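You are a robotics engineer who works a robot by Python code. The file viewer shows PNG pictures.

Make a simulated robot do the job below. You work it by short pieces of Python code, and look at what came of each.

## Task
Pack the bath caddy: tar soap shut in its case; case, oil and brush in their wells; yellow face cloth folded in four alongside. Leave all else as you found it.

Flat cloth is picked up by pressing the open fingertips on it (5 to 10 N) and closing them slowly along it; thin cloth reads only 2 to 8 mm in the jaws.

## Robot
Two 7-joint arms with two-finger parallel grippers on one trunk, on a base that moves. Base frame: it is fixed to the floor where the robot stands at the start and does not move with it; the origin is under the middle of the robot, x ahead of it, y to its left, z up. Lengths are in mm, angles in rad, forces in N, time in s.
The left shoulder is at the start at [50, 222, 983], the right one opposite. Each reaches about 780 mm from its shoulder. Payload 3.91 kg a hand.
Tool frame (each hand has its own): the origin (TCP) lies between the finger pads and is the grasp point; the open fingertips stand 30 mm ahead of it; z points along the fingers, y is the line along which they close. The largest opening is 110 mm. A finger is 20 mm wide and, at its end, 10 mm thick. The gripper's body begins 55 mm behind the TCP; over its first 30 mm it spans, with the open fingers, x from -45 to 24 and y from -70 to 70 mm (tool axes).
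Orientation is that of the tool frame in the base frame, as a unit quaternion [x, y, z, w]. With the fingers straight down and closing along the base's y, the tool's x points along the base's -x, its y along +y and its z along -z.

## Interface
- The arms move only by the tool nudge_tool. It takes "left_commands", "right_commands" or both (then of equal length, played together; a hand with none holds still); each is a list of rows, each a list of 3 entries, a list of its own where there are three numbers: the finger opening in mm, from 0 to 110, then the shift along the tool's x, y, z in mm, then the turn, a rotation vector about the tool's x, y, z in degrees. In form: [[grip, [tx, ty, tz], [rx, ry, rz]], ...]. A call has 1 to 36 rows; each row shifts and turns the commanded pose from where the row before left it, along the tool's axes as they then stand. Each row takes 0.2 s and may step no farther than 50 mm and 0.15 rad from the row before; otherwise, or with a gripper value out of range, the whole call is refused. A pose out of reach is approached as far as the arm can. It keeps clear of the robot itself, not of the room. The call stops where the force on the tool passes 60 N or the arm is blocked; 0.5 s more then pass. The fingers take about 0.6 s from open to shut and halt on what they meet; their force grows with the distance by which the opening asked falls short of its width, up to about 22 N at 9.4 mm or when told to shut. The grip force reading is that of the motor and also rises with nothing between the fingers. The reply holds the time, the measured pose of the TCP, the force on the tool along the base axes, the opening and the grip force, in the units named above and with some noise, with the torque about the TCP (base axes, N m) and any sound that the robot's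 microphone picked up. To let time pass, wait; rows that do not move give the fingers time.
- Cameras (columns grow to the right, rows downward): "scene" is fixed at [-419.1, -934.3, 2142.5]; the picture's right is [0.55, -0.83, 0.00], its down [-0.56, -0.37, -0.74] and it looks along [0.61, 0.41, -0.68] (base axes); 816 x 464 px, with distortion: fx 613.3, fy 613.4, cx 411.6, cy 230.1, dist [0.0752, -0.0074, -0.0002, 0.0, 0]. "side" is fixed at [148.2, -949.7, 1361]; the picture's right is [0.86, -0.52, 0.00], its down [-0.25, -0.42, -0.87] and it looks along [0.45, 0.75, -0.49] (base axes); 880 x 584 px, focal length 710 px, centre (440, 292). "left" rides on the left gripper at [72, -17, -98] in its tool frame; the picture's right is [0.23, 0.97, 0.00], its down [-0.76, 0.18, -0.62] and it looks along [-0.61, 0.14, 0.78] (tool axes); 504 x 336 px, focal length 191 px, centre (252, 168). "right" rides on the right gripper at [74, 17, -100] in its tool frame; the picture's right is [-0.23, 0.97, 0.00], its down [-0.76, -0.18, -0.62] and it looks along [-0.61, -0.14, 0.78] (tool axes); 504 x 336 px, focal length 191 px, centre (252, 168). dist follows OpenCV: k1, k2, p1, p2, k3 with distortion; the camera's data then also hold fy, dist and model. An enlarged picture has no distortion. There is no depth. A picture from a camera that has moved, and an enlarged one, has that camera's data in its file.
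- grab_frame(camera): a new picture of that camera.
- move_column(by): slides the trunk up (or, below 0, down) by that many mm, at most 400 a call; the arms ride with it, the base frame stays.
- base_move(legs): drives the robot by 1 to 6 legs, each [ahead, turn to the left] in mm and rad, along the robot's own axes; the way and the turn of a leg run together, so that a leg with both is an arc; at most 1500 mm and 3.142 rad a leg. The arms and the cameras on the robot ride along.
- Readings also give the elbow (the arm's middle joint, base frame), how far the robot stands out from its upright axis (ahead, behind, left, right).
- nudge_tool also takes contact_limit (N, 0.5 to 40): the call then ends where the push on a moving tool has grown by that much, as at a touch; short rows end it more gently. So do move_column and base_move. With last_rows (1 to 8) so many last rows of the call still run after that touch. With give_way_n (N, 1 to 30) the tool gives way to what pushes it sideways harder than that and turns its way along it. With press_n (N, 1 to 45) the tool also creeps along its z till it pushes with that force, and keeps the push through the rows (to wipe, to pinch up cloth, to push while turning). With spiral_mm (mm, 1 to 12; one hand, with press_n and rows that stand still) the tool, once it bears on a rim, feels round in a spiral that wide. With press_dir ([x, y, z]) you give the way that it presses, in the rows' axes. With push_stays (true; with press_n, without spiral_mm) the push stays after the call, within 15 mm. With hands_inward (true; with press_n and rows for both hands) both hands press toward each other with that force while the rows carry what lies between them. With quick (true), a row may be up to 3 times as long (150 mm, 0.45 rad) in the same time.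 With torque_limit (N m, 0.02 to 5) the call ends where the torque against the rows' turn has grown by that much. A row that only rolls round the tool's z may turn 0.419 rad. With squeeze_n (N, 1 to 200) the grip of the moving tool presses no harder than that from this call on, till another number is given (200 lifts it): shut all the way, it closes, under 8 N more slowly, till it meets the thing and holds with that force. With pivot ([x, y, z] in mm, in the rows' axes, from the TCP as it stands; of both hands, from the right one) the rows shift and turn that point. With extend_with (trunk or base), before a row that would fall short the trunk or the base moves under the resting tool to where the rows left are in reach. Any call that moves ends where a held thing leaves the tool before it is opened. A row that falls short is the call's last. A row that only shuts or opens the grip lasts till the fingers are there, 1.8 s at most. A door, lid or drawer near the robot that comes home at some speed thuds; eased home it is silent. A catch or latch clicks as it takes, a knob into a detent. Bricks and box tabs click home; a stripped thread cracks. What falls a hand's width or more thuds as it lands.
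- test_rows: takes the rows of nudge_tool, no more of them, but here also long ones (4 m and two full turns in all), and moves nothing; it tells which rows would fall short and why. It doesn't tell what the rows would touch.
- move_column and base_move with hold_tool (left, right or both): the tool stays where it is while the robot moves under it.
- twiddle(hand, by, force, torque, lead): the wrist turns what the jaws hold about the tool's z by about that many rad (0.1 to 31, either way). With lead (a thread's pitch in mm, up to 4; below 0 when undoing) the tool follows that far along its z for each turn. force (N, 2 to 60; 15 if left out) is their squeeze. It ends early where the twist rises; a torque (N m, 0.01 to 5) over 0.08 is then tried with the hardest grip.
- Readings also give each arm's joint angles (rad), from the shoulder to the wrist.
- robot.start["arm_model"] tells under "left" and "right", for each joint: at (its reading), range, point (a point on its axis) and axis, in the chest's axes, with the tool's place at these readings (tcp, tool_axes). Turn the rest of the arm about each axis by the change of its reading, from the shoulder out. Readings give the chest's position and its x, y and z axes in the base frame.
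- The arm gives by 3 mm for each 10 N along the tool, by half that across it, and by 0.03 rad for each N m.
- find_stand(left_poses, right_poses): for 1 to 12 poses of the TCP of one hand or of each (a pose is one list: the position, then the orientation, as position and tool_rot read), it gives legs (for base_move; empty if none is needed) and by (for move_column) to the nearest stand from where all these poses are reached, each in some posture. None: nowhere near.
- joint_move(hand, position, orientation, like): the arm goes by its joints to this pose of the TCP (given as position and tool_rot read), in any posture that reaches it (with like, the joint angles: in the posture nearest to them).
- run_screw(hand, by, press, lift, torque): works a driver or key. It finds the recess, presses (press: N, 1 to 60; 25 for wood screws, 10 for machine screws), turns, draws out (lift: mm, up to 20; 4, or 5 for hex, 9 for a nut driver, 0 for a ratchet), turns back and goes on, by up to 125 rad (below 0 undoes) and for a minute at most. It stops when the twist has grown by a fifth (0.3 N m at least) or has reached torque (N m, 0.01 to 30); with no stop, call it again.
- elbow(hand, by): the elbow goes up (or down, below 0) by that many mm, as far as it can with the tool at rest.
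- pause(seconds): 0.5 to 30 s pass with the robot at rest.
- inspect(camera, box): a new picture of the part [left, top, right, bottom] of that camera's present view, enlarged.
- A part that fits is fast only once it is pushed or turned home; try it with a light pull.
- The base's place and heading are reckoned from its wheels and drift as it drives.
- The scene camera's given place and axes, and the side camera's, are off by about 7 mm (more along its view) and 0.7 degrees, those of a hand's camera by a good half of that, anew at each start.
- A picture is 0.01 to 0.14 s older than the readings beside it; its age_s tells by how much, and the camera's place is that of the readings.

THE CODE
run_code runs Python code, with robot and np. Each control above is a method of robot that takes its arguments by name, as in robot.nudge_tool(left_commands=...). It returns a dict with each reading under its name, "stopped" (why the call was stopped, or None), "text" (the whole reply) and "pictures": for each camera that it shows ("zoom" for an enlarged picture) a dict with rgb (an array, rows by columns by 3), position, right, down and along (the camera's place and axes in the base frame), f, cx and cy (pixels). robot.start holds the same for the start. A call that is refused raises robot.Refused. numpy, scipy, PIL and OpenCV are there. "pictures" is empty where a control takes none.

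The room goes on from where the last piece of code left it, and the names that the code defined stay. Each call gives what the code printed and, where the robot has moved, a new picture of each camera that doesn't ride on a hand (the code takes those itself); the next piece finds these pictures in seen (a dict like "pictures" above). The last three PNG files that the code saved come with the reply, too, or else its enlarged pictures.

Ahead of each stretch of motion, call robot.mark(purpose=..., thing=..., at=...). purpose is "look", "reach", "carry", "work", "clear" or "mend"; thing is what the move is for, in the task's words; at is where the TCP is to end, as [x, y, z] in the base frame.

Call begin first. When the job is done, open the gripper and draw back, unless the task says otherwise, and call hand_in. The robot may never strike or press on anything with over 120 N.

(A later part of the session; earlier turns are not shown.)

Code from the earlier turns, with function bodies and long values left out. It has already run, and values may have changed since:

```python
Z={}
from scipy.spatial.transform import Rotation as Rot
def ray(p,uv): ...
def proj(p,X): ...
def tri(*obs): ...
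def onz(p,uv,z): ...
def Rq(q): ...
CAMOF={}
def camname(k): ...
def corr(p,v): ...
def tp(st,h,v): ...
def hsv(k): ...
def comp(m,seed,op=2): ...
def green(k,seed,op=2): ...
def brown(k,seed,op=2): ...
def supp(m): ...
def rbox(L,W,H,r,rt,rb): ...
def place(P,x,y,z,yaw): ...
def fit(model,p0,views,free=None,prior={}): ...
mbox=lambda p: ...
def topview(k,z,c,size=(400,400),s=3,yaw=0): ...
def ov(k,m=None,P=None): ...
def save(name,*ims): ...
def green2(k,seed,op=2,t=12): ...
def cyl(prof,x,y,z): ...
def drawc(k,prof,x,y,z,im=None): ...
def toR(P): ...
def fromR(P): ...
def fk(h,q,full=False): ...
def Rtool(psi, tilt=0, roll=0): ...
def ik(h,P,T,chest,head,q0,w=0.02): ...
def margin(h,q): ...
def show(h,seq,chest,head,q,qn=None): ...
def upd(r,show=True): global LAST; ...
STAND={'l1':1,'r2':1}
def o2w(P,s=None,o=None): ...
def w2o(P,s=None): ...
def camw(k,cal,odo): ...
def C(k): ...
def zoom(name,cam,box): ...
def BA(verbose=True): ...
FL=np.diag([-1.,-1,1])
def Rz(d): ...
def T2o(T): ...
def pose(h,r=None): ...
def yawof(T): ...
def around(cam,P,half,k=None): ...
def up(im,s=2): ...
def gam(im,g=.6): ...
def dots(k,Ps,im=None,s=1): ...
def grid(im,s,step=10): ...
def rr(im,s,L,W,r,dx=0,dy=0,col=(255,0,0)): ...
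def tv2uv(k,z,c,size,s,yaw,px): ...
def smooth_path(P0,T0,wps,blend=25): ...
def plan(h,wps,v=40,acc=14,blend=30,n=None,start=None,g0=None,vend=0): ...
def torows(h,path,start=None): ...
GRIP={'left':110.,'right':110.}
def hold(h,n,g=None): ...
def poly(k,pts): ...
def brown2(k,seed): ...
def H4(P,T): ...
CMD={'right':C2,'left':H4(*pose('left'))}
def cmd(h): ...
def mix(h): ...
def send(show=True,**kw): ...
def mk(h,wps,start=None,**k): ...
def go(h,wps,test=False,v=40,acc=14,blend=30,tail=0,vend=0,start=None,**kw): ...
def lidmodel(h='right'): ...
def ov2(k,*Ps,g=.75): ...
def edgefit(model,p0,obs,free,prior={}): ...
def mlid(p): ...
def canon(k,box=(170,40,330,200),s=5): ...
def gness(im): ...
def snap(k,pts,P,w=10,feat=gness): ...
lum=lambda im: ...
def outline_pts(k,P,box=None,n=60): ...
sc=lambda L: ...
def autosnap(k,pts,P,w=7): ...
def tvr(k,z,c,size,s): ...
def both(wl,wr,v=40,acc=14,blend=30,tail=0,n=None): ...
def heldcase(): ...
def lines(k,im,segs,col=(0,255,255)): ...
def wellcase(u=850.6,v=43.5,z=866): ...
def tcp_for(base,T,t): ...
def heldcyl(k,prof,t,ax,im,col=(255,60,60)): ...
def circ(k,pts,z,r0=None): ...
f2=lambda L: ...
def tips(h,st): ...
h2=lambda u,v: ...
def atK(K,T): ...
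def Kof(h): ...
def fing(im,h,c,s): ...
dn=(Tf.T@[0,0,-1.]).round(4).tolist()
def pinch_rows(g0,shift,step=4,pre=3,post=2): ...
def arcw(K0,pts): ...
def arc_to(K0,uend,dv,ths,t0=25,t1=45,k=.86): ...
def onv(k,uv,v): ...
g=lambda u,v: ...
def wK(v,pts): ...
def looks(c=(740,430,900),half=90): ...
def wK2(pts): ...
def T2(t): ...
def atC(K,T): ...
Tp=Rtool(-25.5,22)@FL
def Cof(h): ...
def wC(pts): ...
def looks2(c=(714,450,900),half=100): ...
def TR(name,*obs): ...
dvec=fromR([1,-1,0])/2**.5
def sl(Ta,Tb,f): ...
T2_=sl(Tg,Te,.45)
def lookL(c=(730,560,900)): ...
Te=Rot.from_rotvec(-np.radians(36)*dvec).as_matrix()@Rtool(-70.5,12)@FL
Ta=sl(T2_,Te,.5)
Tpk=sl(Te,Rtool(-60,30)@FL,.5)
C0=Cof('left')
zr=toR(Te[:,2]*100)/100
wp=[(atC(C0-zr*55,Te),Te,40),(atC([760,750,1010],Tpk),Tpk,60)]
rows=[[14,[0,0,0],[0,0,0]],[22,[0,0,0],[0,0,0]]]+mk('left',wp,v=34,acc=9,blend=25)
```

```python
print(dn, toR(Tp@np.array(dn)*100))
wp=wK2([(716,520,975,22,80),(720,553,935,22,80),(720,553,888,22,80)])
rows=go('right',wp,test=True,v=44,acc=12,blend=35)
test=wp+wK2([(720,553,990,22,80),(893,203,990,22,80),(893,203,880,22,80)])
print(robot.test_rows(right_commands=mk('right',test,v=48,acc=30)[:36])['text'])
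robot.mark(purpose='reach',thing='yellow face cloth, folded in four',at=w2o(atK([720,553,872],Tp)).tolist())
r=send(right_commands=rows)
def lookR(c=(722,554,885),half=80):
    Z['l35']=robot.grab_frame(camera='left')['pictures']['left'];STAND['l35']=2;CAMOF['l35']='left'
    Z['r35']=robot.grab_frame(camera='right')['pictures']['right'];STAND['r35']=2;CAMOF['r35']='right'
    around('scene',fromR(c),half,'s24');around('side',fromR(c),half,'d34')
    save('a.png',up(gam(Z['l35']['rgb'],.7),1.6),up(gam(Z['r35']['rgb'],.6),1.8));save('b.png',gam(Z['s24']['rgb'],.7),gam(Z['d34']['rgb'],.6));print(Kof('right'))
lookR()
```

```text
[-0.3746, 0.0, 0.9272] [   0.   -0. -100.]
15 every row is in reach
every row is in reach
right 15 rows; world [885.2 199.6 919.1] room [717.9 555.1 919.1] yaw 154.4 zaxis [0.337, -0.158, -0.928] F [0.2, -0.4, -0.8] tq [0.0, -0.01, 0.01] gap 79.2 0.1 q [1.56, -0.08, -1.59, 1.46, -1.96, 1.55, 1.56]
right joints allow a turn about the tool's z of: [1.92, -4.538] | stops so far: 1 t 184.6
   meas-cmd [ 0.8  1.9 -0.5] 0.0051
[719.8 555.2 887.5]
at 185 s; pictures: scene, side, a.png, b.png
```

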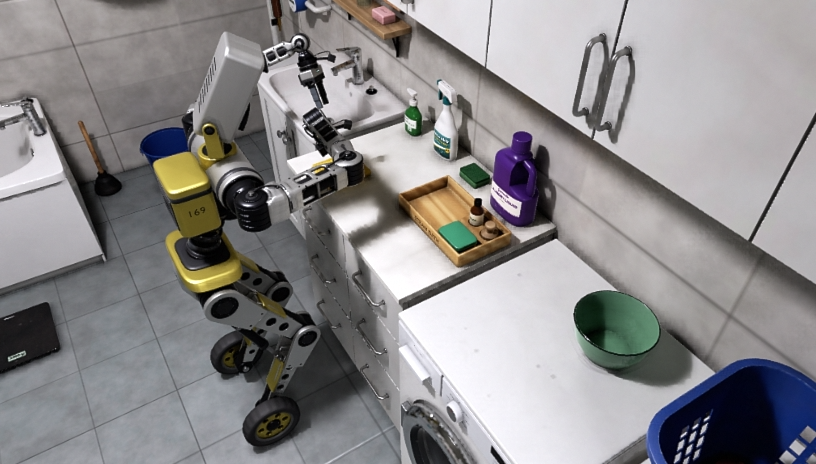

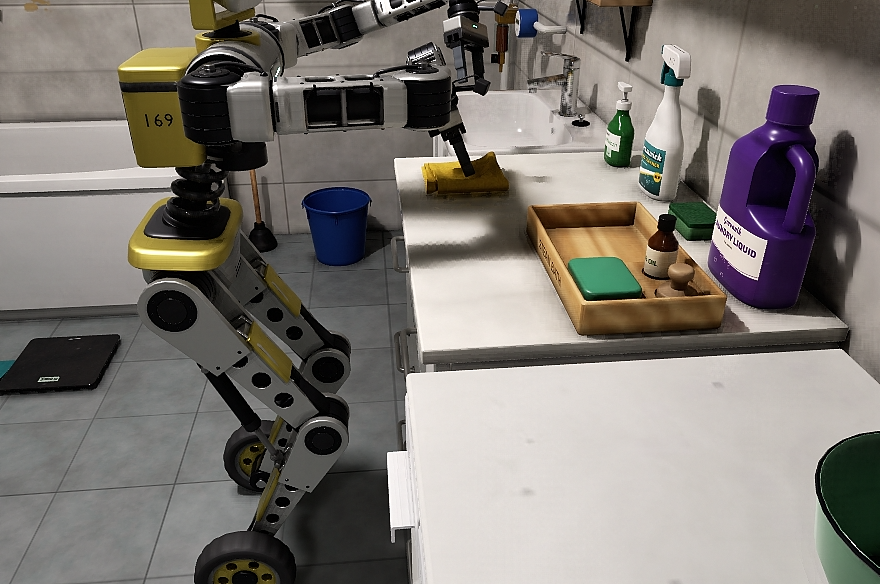

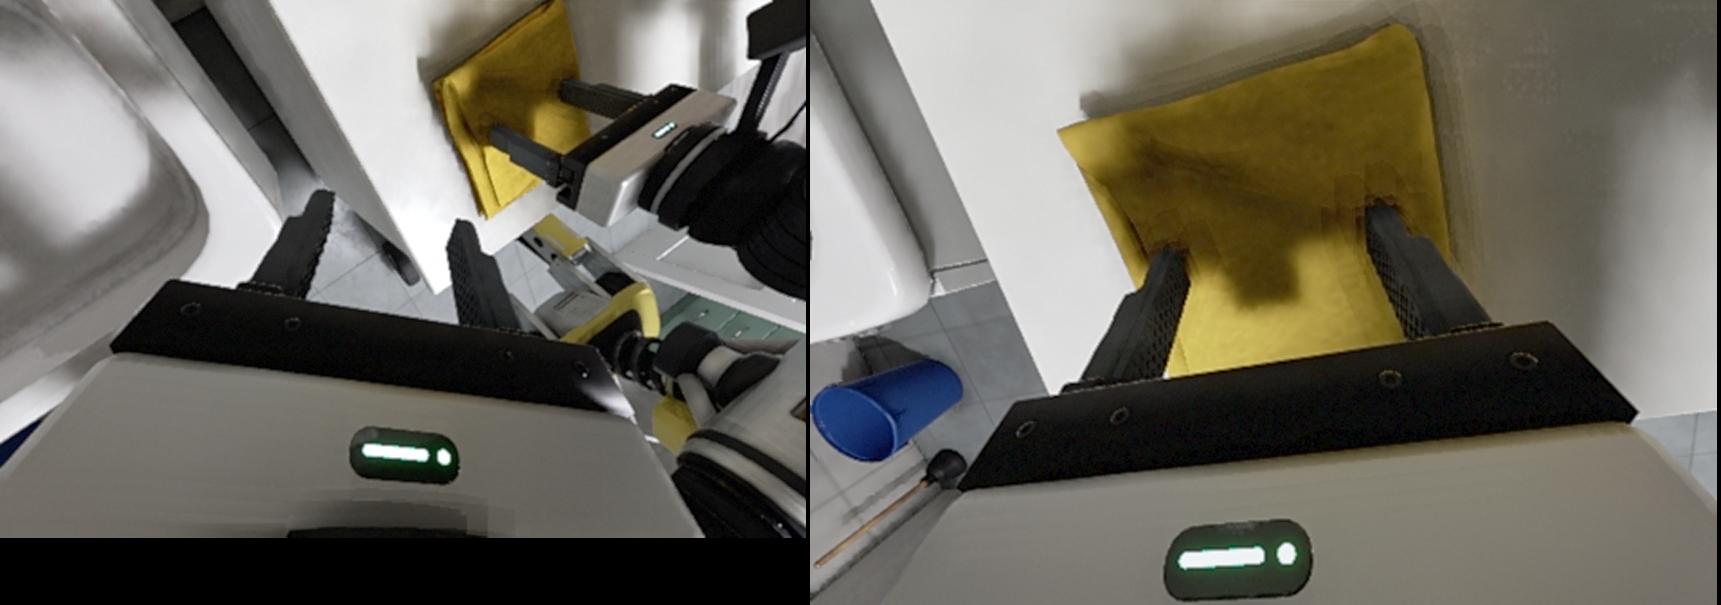

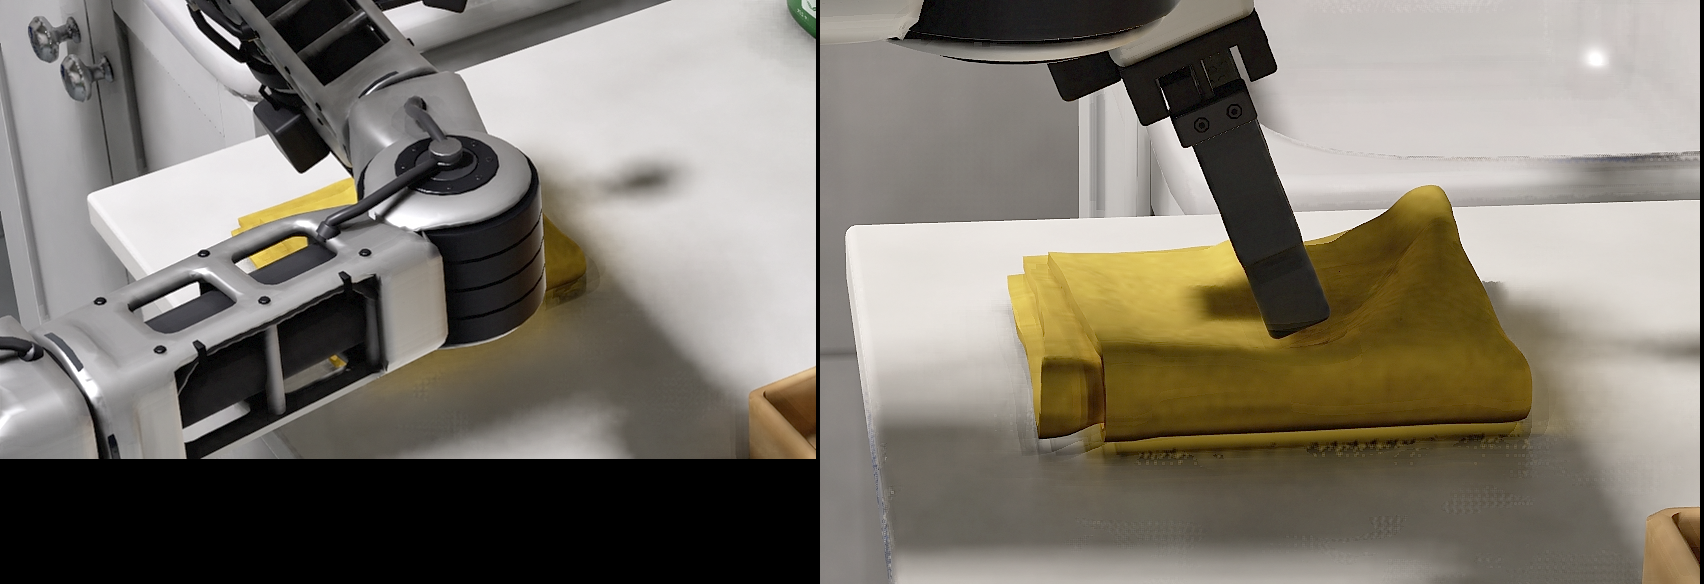

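```python
r=go('right',wK2([(720,551,876,22,80)]),v=7,acc=5)
print(Kof('right'))
rows=pinch_rows(80,[0,0,0],step=4,pre=5,post=3)
print(len(rows))
r=send(right_commands=rows,press_n=9,press_dir=dn)
print(r['text'][-600:])
lookR()
```

```text
right 3 rows; world [884.4 197.3 907.6] room [718.1 552.6 907.6] yaw 154.3 zaxis [0.34, -0.161, -0.927] F [0.4, 0.4, 1.1] tq [0.01, 0.0, -0.02] gap 79.1 0.0 q [1.54, -0.07, -1.6, 1.47, -1.98, 1.53, 1.57]
right joints allow a turn about the tool's z of: [1.92, -4.538] | stops so far: 1 t 185.5
   meas-cmd [0.7 1.4 0. ] 0.0042
[720.1 552.7 876. ]
28
right 28 rows; world [884.5 197.8 900.8] room [718.1 553.1 900.8] yaw 154.5 zaxis [0.342, -0.164, -0.925] F [0.3, 0.2, 9.2] tq [-0.07, -0.02, 0.02] gap 19.8 21.5 q [1.53, -0.08, -1.61, 1.47, -2.0, 1.52, 1.57]
left_mean force: [0.0, 0.02, 0.0] | right_mean force: [0.19, 0.11, 8.18] | right joints allow a turn about the tool's z of: [1.92, -4.538] | stops so far: 1 t 191.4
ontact_force: [0.3, 0.2, 9.2]
right_mean force: [0.19, 0.11, 8.18]
right_wrist_torque: [-0.07, -0.02, 0.02]
right_finger_gap: 19.8
right_finger_force: 21.5
right_joint angles: [1.531, -0.075, -1.613, 1.466, -1.995, 1.525, 1.567]
right_elbow: [682.4, -16.9, 1089.7]
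right joints allow a turn about the tool's z of: [1.92, -4.538]
trunk travel left (down, up): [-346.0, 137.0]
robot x, y, heading: [445.6, 292.6, -0.447]
stands out: [569.0, 293.0, 537.0, 293.0]
chest position: [447.3, 292.6, 1104.0]
chest axes: [[0.9028, -0.43, 0.0006], [0.43, 0.9028, 0.0002], [-0.0006, 0.0001, 1.0]]
stops so far: 1
[720.2 553.1 869.2]
at 191 s; pictures: scene, side, a.png, b.png
```

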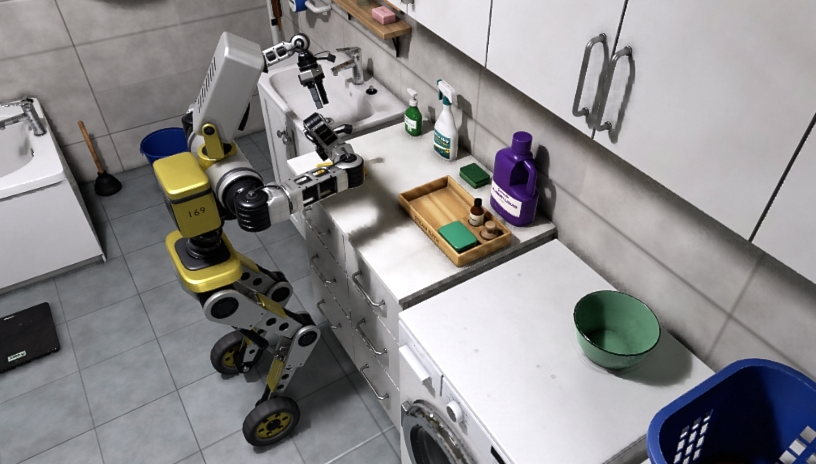

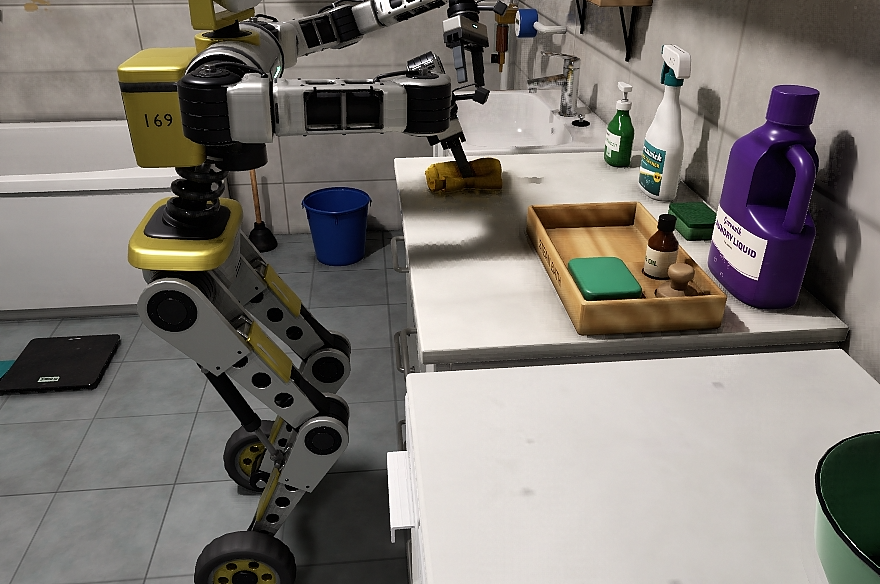

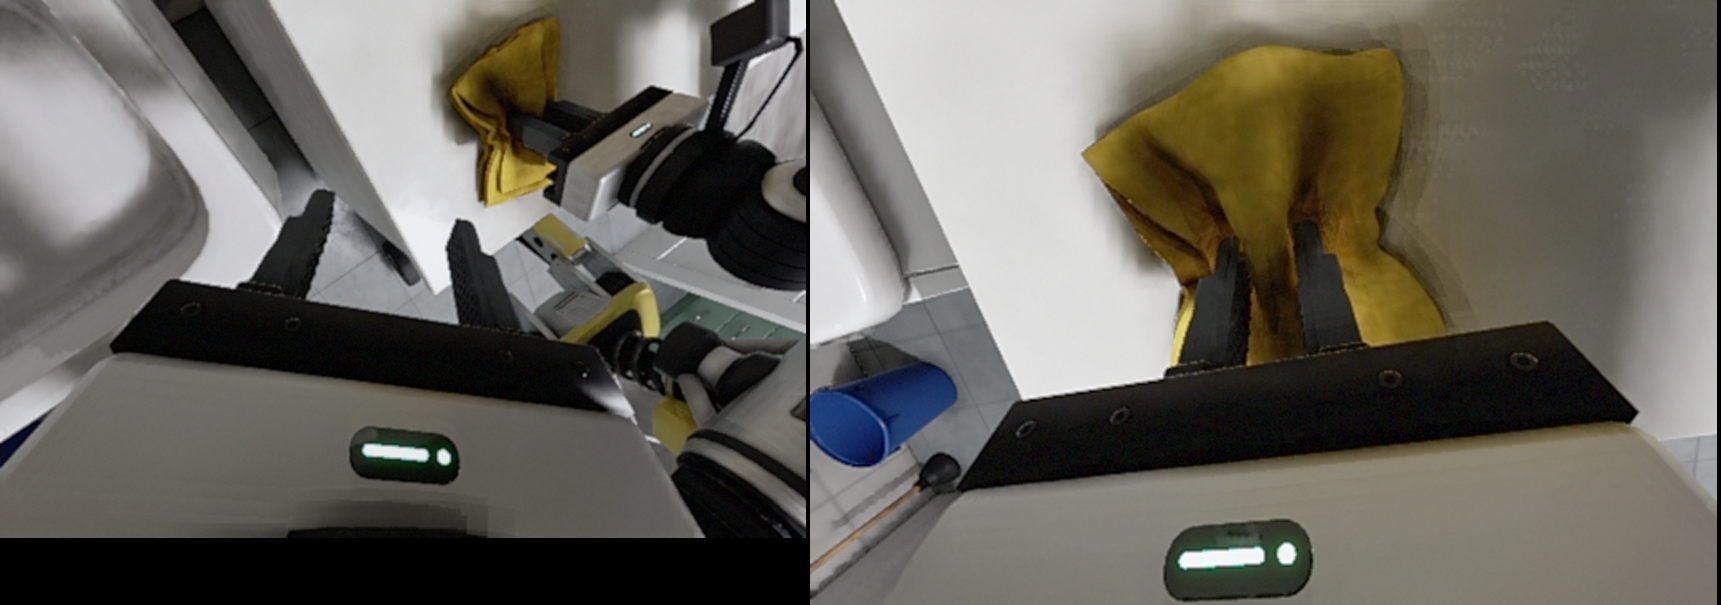

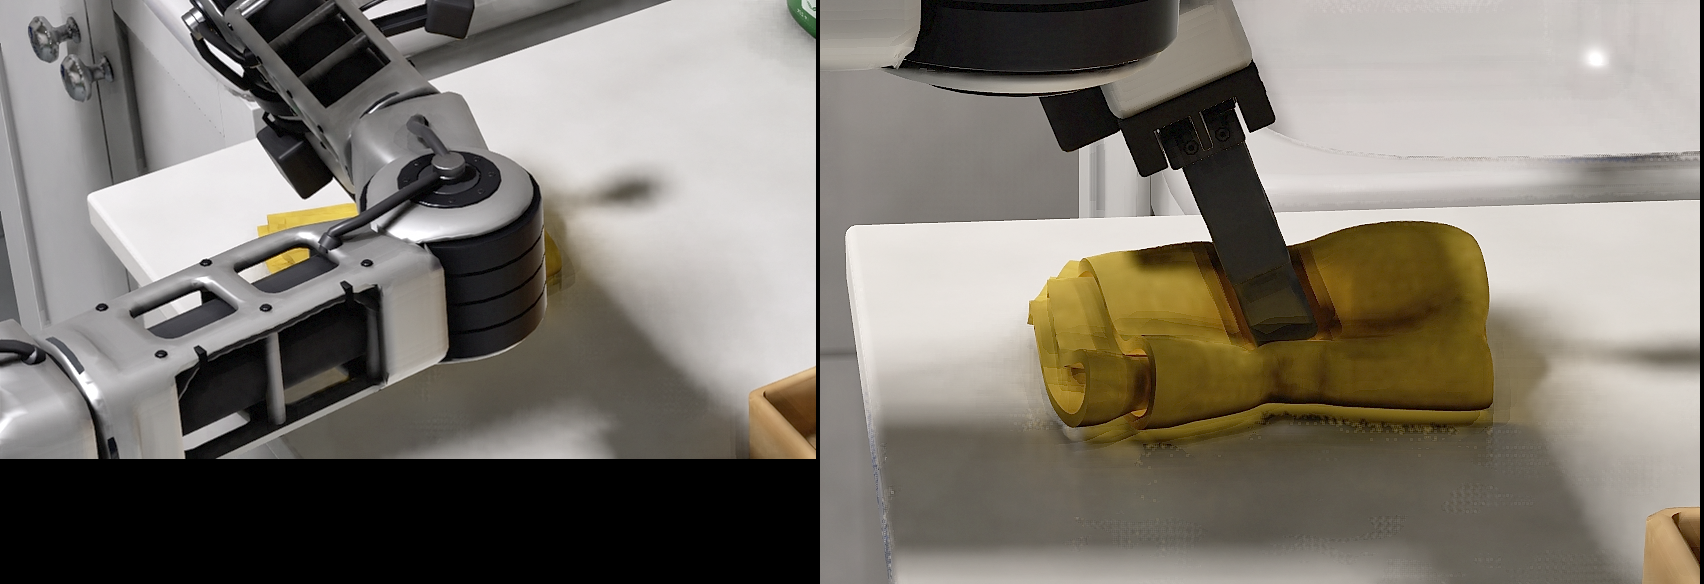

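```python
P,T=pose('right');CMD['right']=H4(P-np.array([0,0,4.0]),T)
robot.mark(purpose='carry',thing='yellow face cloth, folded in four, into the caddy',at=w2o(atK([897,203,878],Tp)).tolist())
wp=wK2([(720,553,945,22,0),(775,440,985,22,0)])
r=go('right',wp,v=26,acc=6,blend=40)
lookR((775,440,965),100)
```

```text
right 13 rows; world [ 885.9   70.6 1017.2] room [ 773.   438.4 1017.2] yaw 154.5 zaxis [0.336, -0.163, -0.928] F [0.7, -0.2, -1.0] tq [-0.05, 0.01, -0.02] gap 19.1 20.0 q [1.7, 0.25, -1.44, 1.56, -1.82, 1.64, 1.29]
right joints allow a turn about the tool's z of: [1.92, -4.189] | stops so far: 1 t 194.5
   meas-cmd [-0.7 -1.4  0.6] 0.0032
[774.9 438.3 985.6]
at 195 s; pictures: scene, side, a.png, b.png
```

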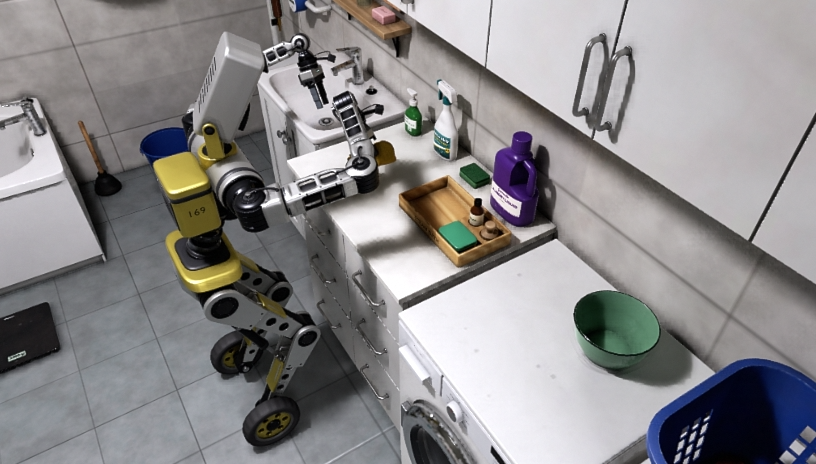

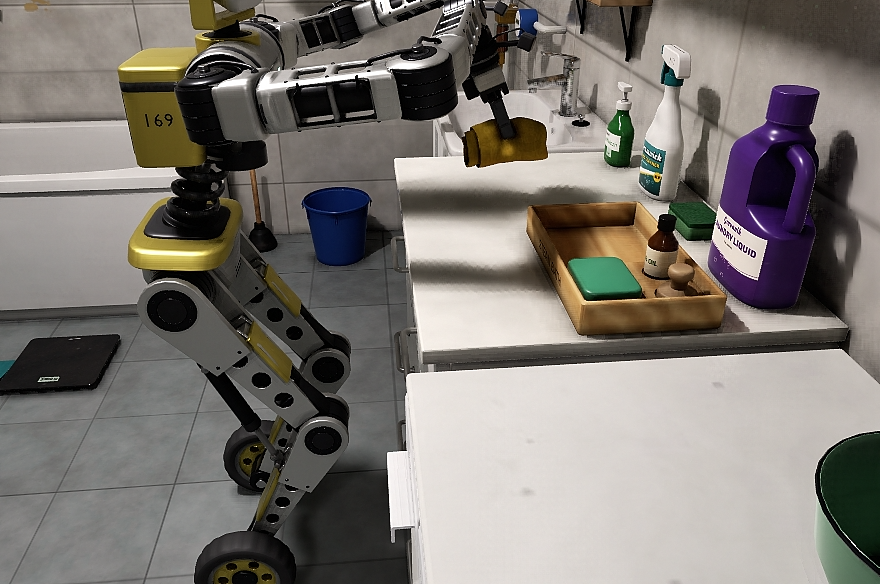

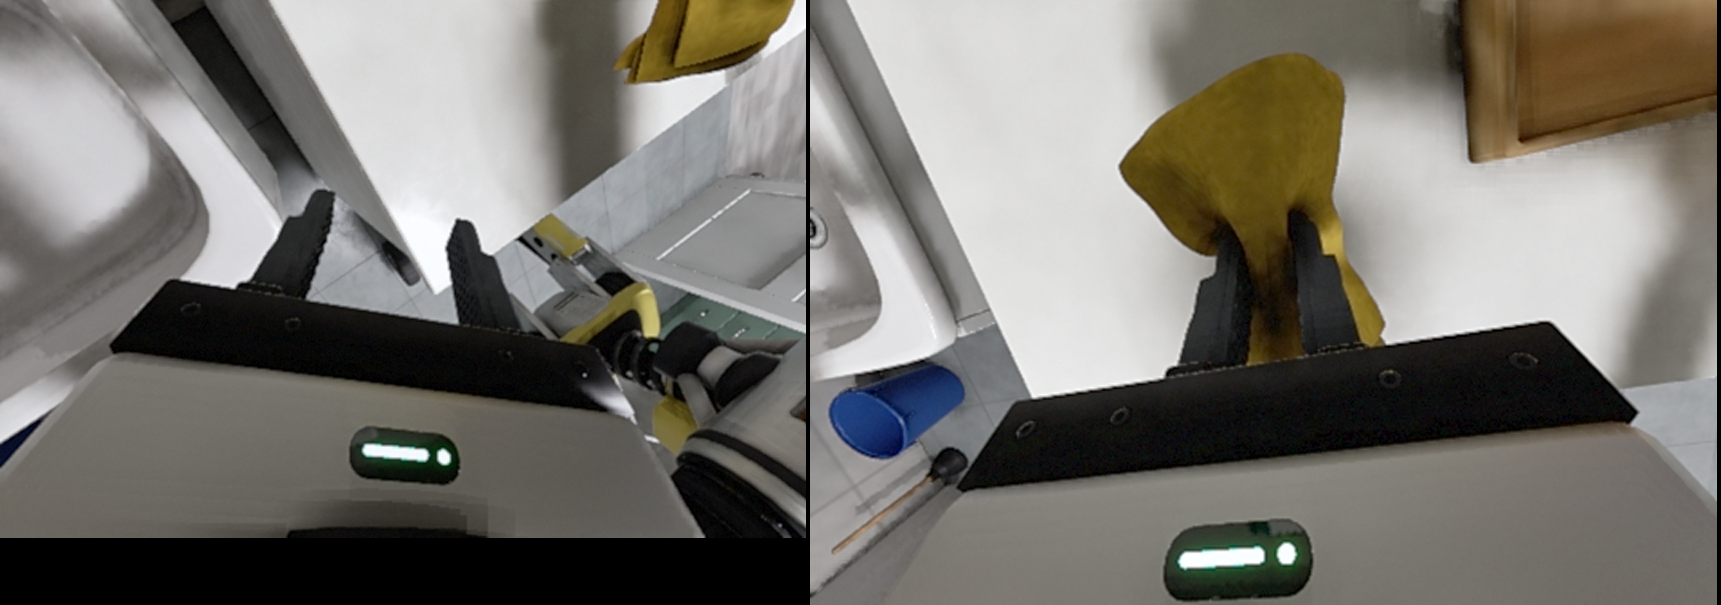

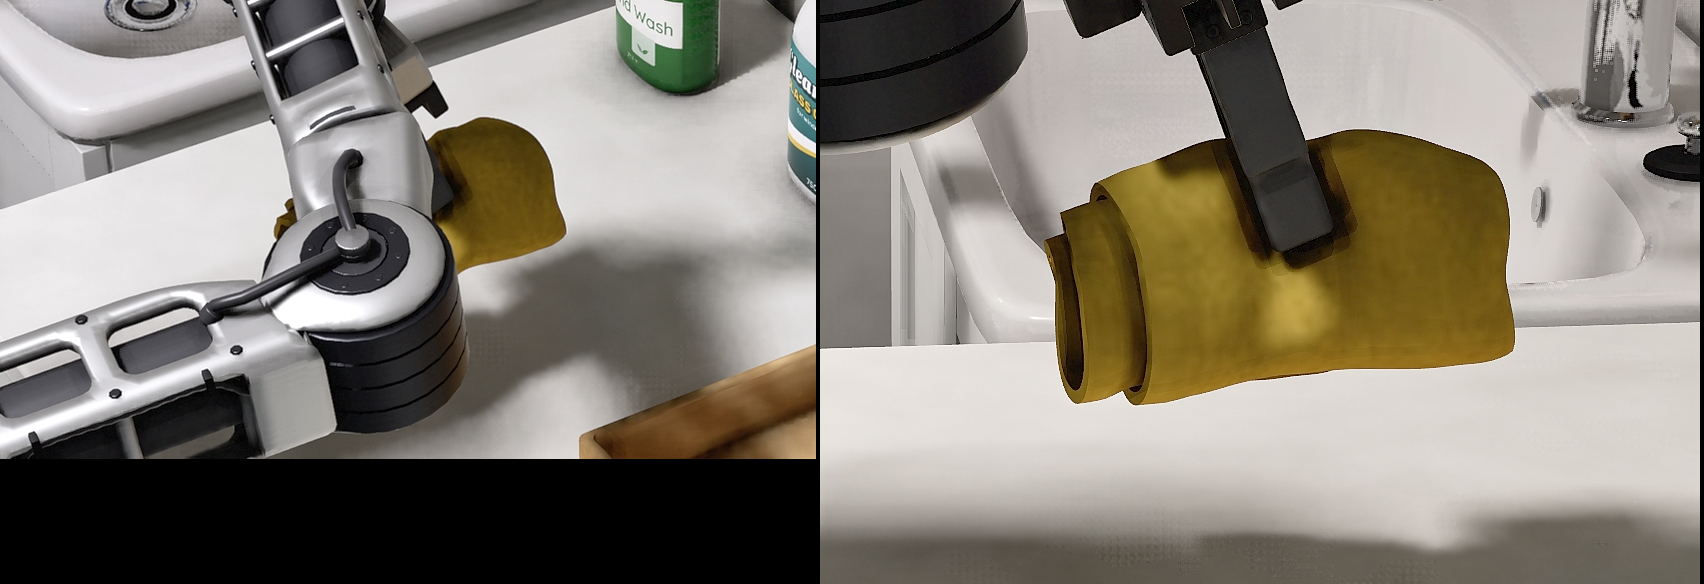

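```python
def onv(k,uv,v):
    o,d=ray(C(k),uv);o=toR(o);d=(toR(d*1000)-toR([0,0,0]))/1000;return o+(v-o[1])/d[1]*d
K=Kof('right')
for n,uv in dict(near=(1045-820,245),nearlow=(1075-820,403),far=(1515-820,345),farup=(1508-820,190),midlow=(1300-820,375)).items(): print(n,[ (onv('d34',uv,v)-K).round(0) for v in (410,438)])
wp=wK2([(850,290,988,22,0),(896,204,968,22,0)])
r=go('right',wp,v=32,acc=7,blend=50)
lookR((896,204,925),110)
```

```text
near [array([-77., -28.,   7.]), array([-73.,  -0.,  -2.])]
nearlow [array([-66., -28., -47.]), array([-62.,  -0., -56.])]
far [array([ 81., -28., -32.]), array([ 88.,  -0., -41.])]
farup [array([ 74., -28.,  20.]), array([82., -0., 12.])]
midlow [array([  9., -28., -40.]), array([ 15.,  -0., -49.])]
right 13 rows; world [ 896.8 -194.7 1000.1] room [ 895.1  202.6 1000.1] yaw 154.4 zaxis [0.334, -0.163, -0.928] F [0.8, 0.1, -0.2] tq [0.01, 0.03, 0.01] gap 19.2 19.5 q [1.62, 0.62, -1.41, 1.2, -1.81, 1.45, 0.58]
right joints allow a turn about the tool's z of: [2.443, -3.491] | stops so far: 1 t 198.0
   meas-cmd [ 0.3 -1.7  0.5] 0.0046
[896.9 202.5 968.5]
at 199 s; pictures: scene, side, a.png, b.png
```

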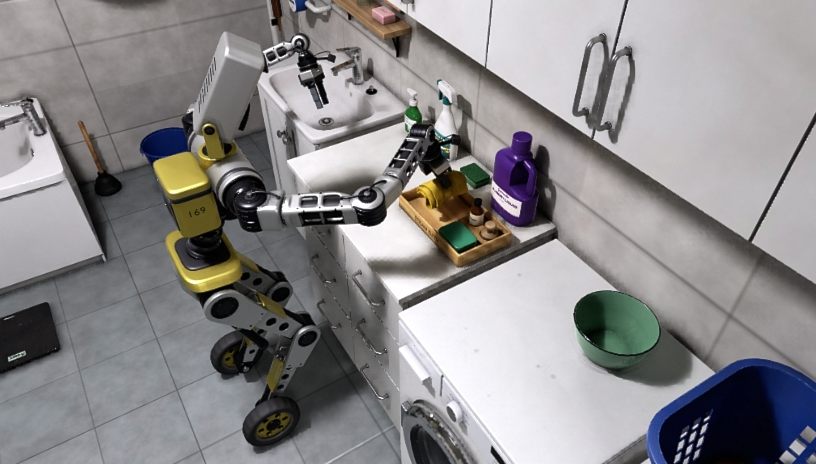

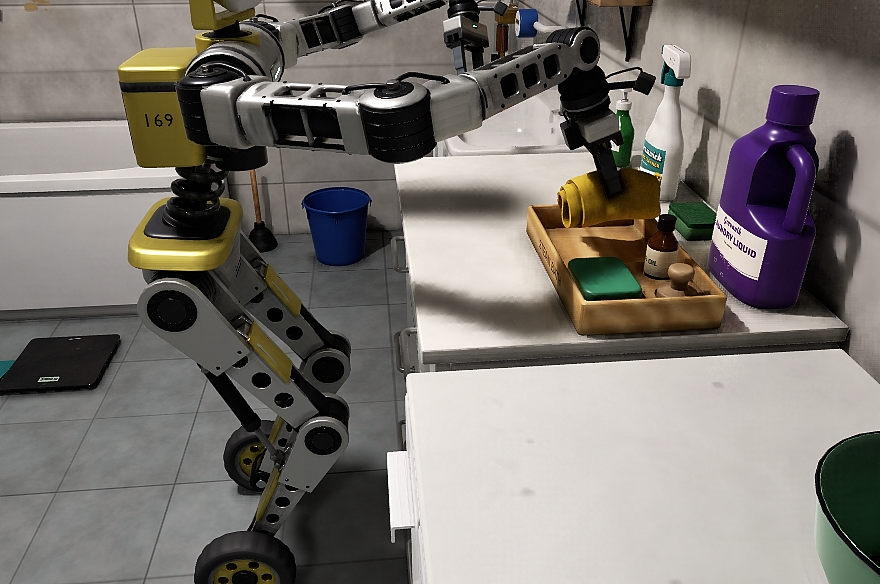

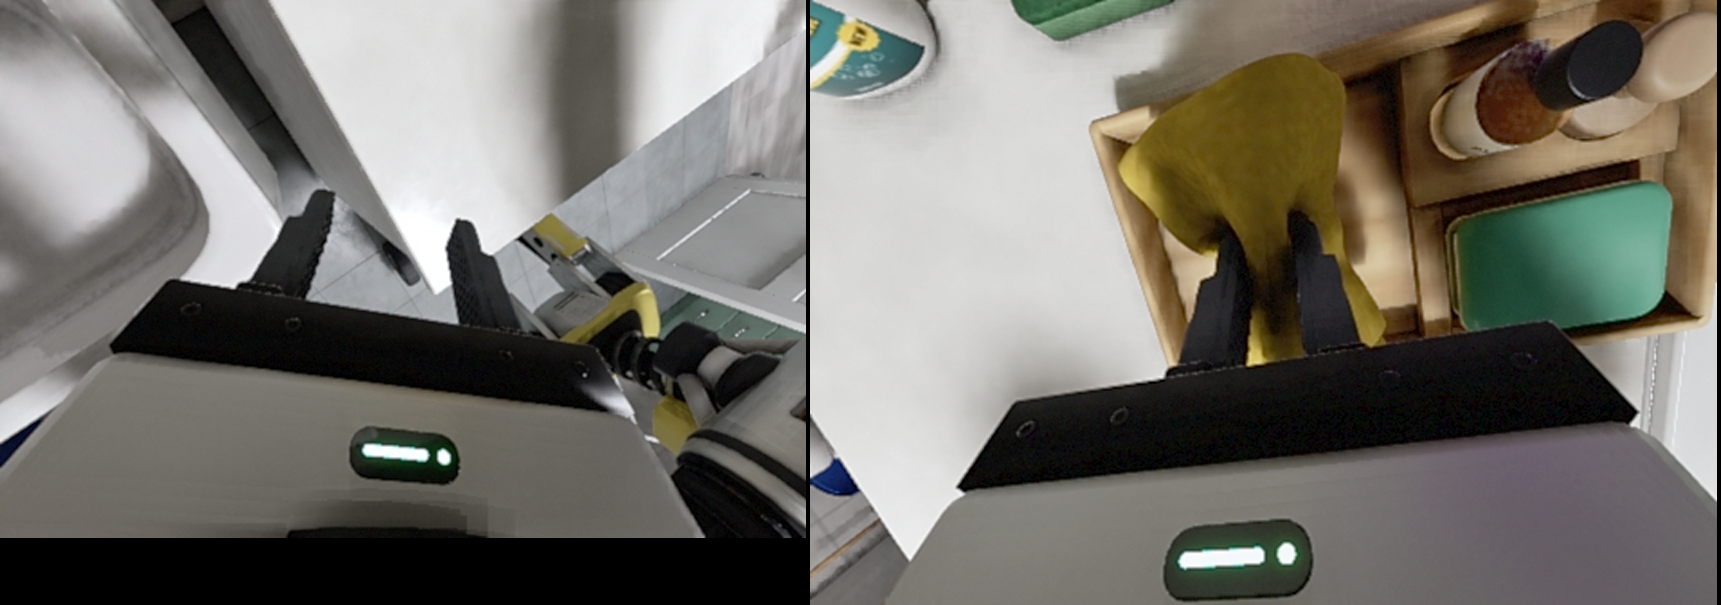

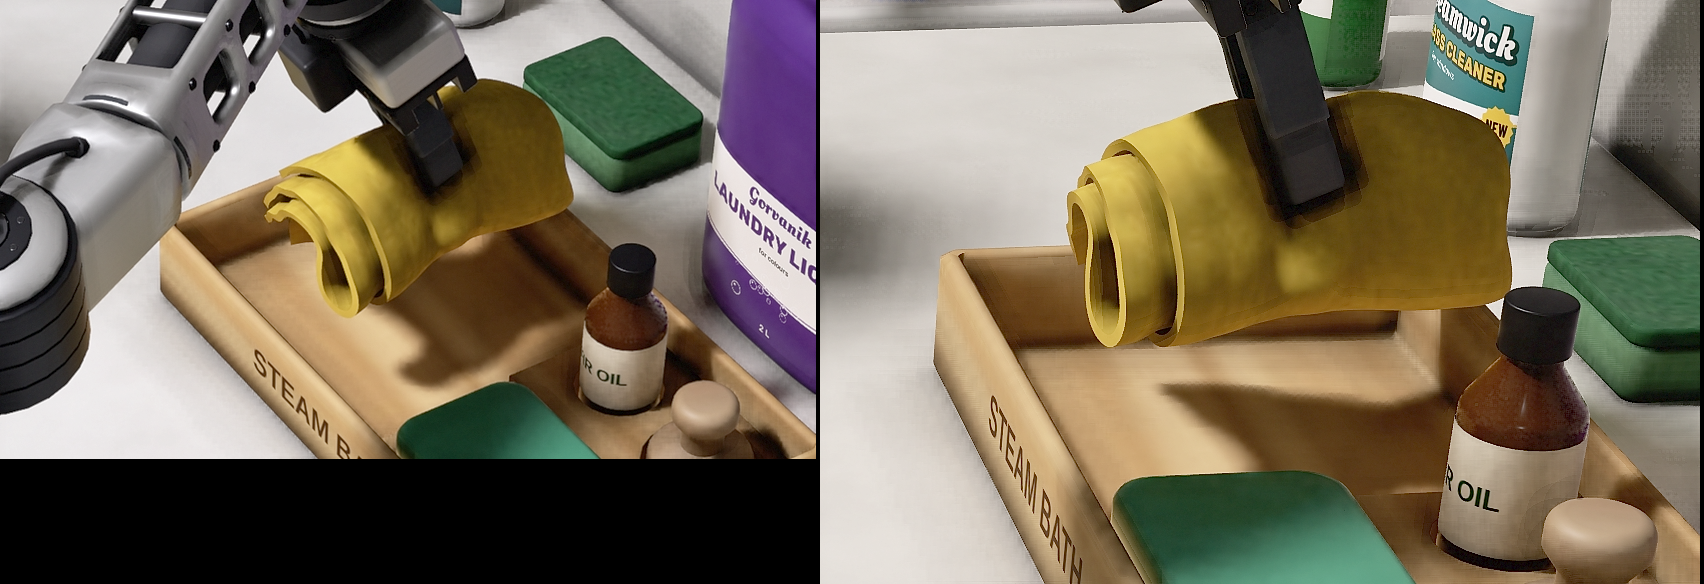

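```python
around('scene',fromR([880,204,940]),60,'s39');around('side',fromR([896,204,940]),75,'d39')
save('a.png',up(gam(Z['s39']['rgb'],.7),1.8));save('b.png',up(gam(Z['d39']['rgb'],.6),1.6))
TR('spine near bottom',('s24',345,316,1),('d34',1108-820,346,1))
TR('spine far bottom',('s24',572,205,1),('d34',1510-820,292,1))
TR('left near corner',('s24',265,217,1),('d34',1067-820,235,1))
TR('rim near-left outer',('s24',160,222,1),('d34',940-820,257,1))
print('rim far-left inner',toR(onz(C('r35'),((1103-810)/1.8,131/1.8),907)),'rim far-left outer',toR(onz(C('r35'),((1090-810)/1.8,124/1.8),907)))
print('rim far inner at insert',toR(onz(C('r35'),((1395-810)/1.8,45/1.8),907)))
for z in (930,950,970):print(z,'left far corner',toR(onz(C('r35'),((1120-810)/1.8,168/1.8),z)),'far top',toR(onz(C('r35'),((1290-810)/1.8,54/1.8),z+20)))
print('insert edge',[toR(onz(C('r35'),((x-810)/1.8,y/1.8),884)) for x,y in ((1400,70),(1420,330))])
```

```text
spine near bottom [828.2 161.3 925.5] [0.2, 0.2]
spine far bottom [970.8 160.5 939.7] [0.7, 0.7]
left near corner [832.4 243.8 933.5] [0.9, 0.9]
rim near-left outer [799.2 299.1 904.7] [0.9, 0.9]
rim far-left inner [986.7 290.7 907. ] rim far-left outer [992.1 297.1 907. ]
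rim far inner at insert [987.3 123.3 907. ]
930 left far corner [960.8 276.8 930. ] far top [982.7 178.5 950. ]
950 left far corner [957.1 267.3 950. ] far top [976.  179.5 970. ]
970 left far corner [953.4 257.9 970. ] far top [969.2 180.5 990. ]
insert edge [array([980.9, 115.1, 884. ]), array([816.9, 119.5, 884. ])]
at 199 s; pictures: a.png, b.png
```

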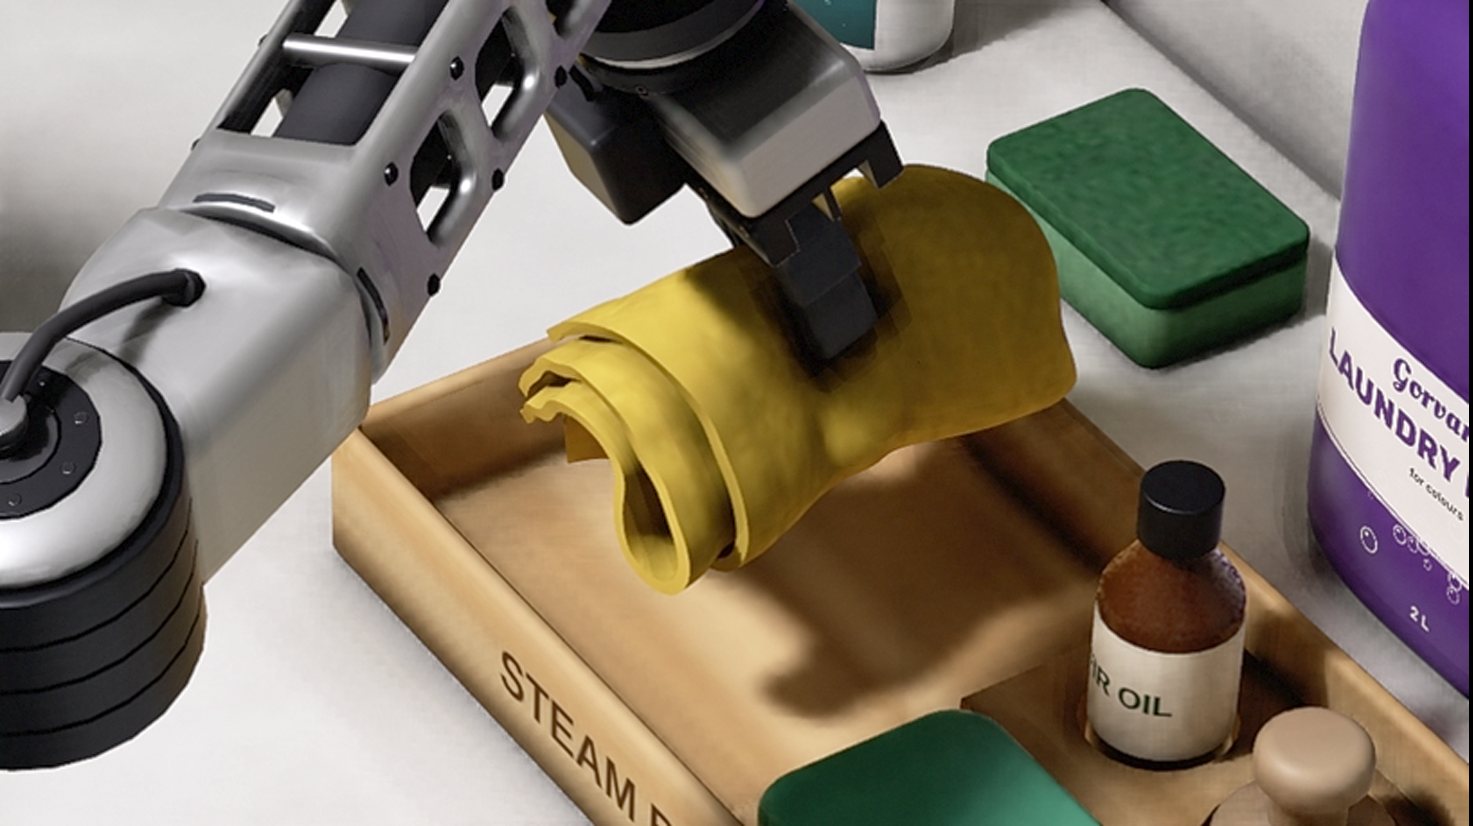

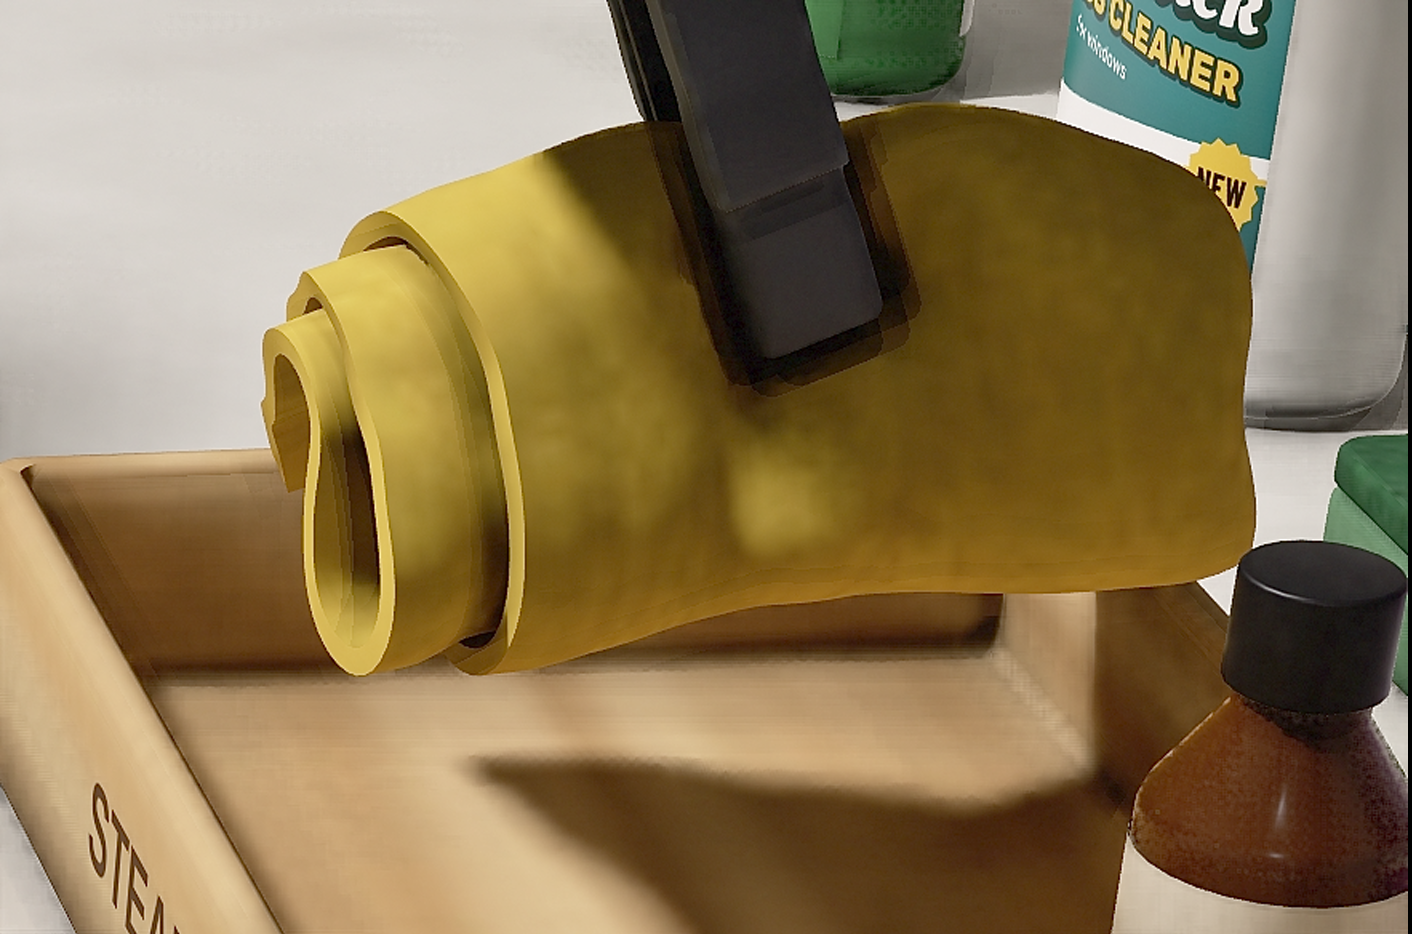

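```python
wp=wK2([(896,212,925,22,0),(896,203,897,22,0)])
r=go('right',wp,v=14,acc=5,blend=14)
def lookC():
    Z['r35']=robot.grab_frame(camera='right')['pictures']['right'];STAND['r35']=2;CAMOF['r35']='right'
    around('scene',fromR([885,204,895]),60,'s39');around('side',fromR([896,190,900]),85,'d39')
    save('a.png',up(gam(Z['s39']['rgb'],.7),1.6));save('b.png',gam(Z['d39']['rgb'],.6),up(gam(Z['r35']['rgb'],.6),1.8));print(Kof('right'))
lookC()
```

```text
right 8 rows; world [ 894.2 -194.5  928.4] room [892.7 201.7 928.4] yaw 154.4 zaxis [0.337, -0.166, -0.927] F [0.8, -0.7, 1.1] tq [-0.05, 0.01, -0.03] gap 19.2 20.5 q [1.5, 0.65, -1.44, 1.24, -1.87, 1.32, 0.61]
right joints allow a turn about the tool's z of: [2.443, -3.491] | stops so far: 1 t 200.4
   meas-cmd [-1.8 -0.7 -0.2] 0.0045
[894.7 201.5 896.8]
at 202 s; pictures: scene, side, a.png, b.png
```

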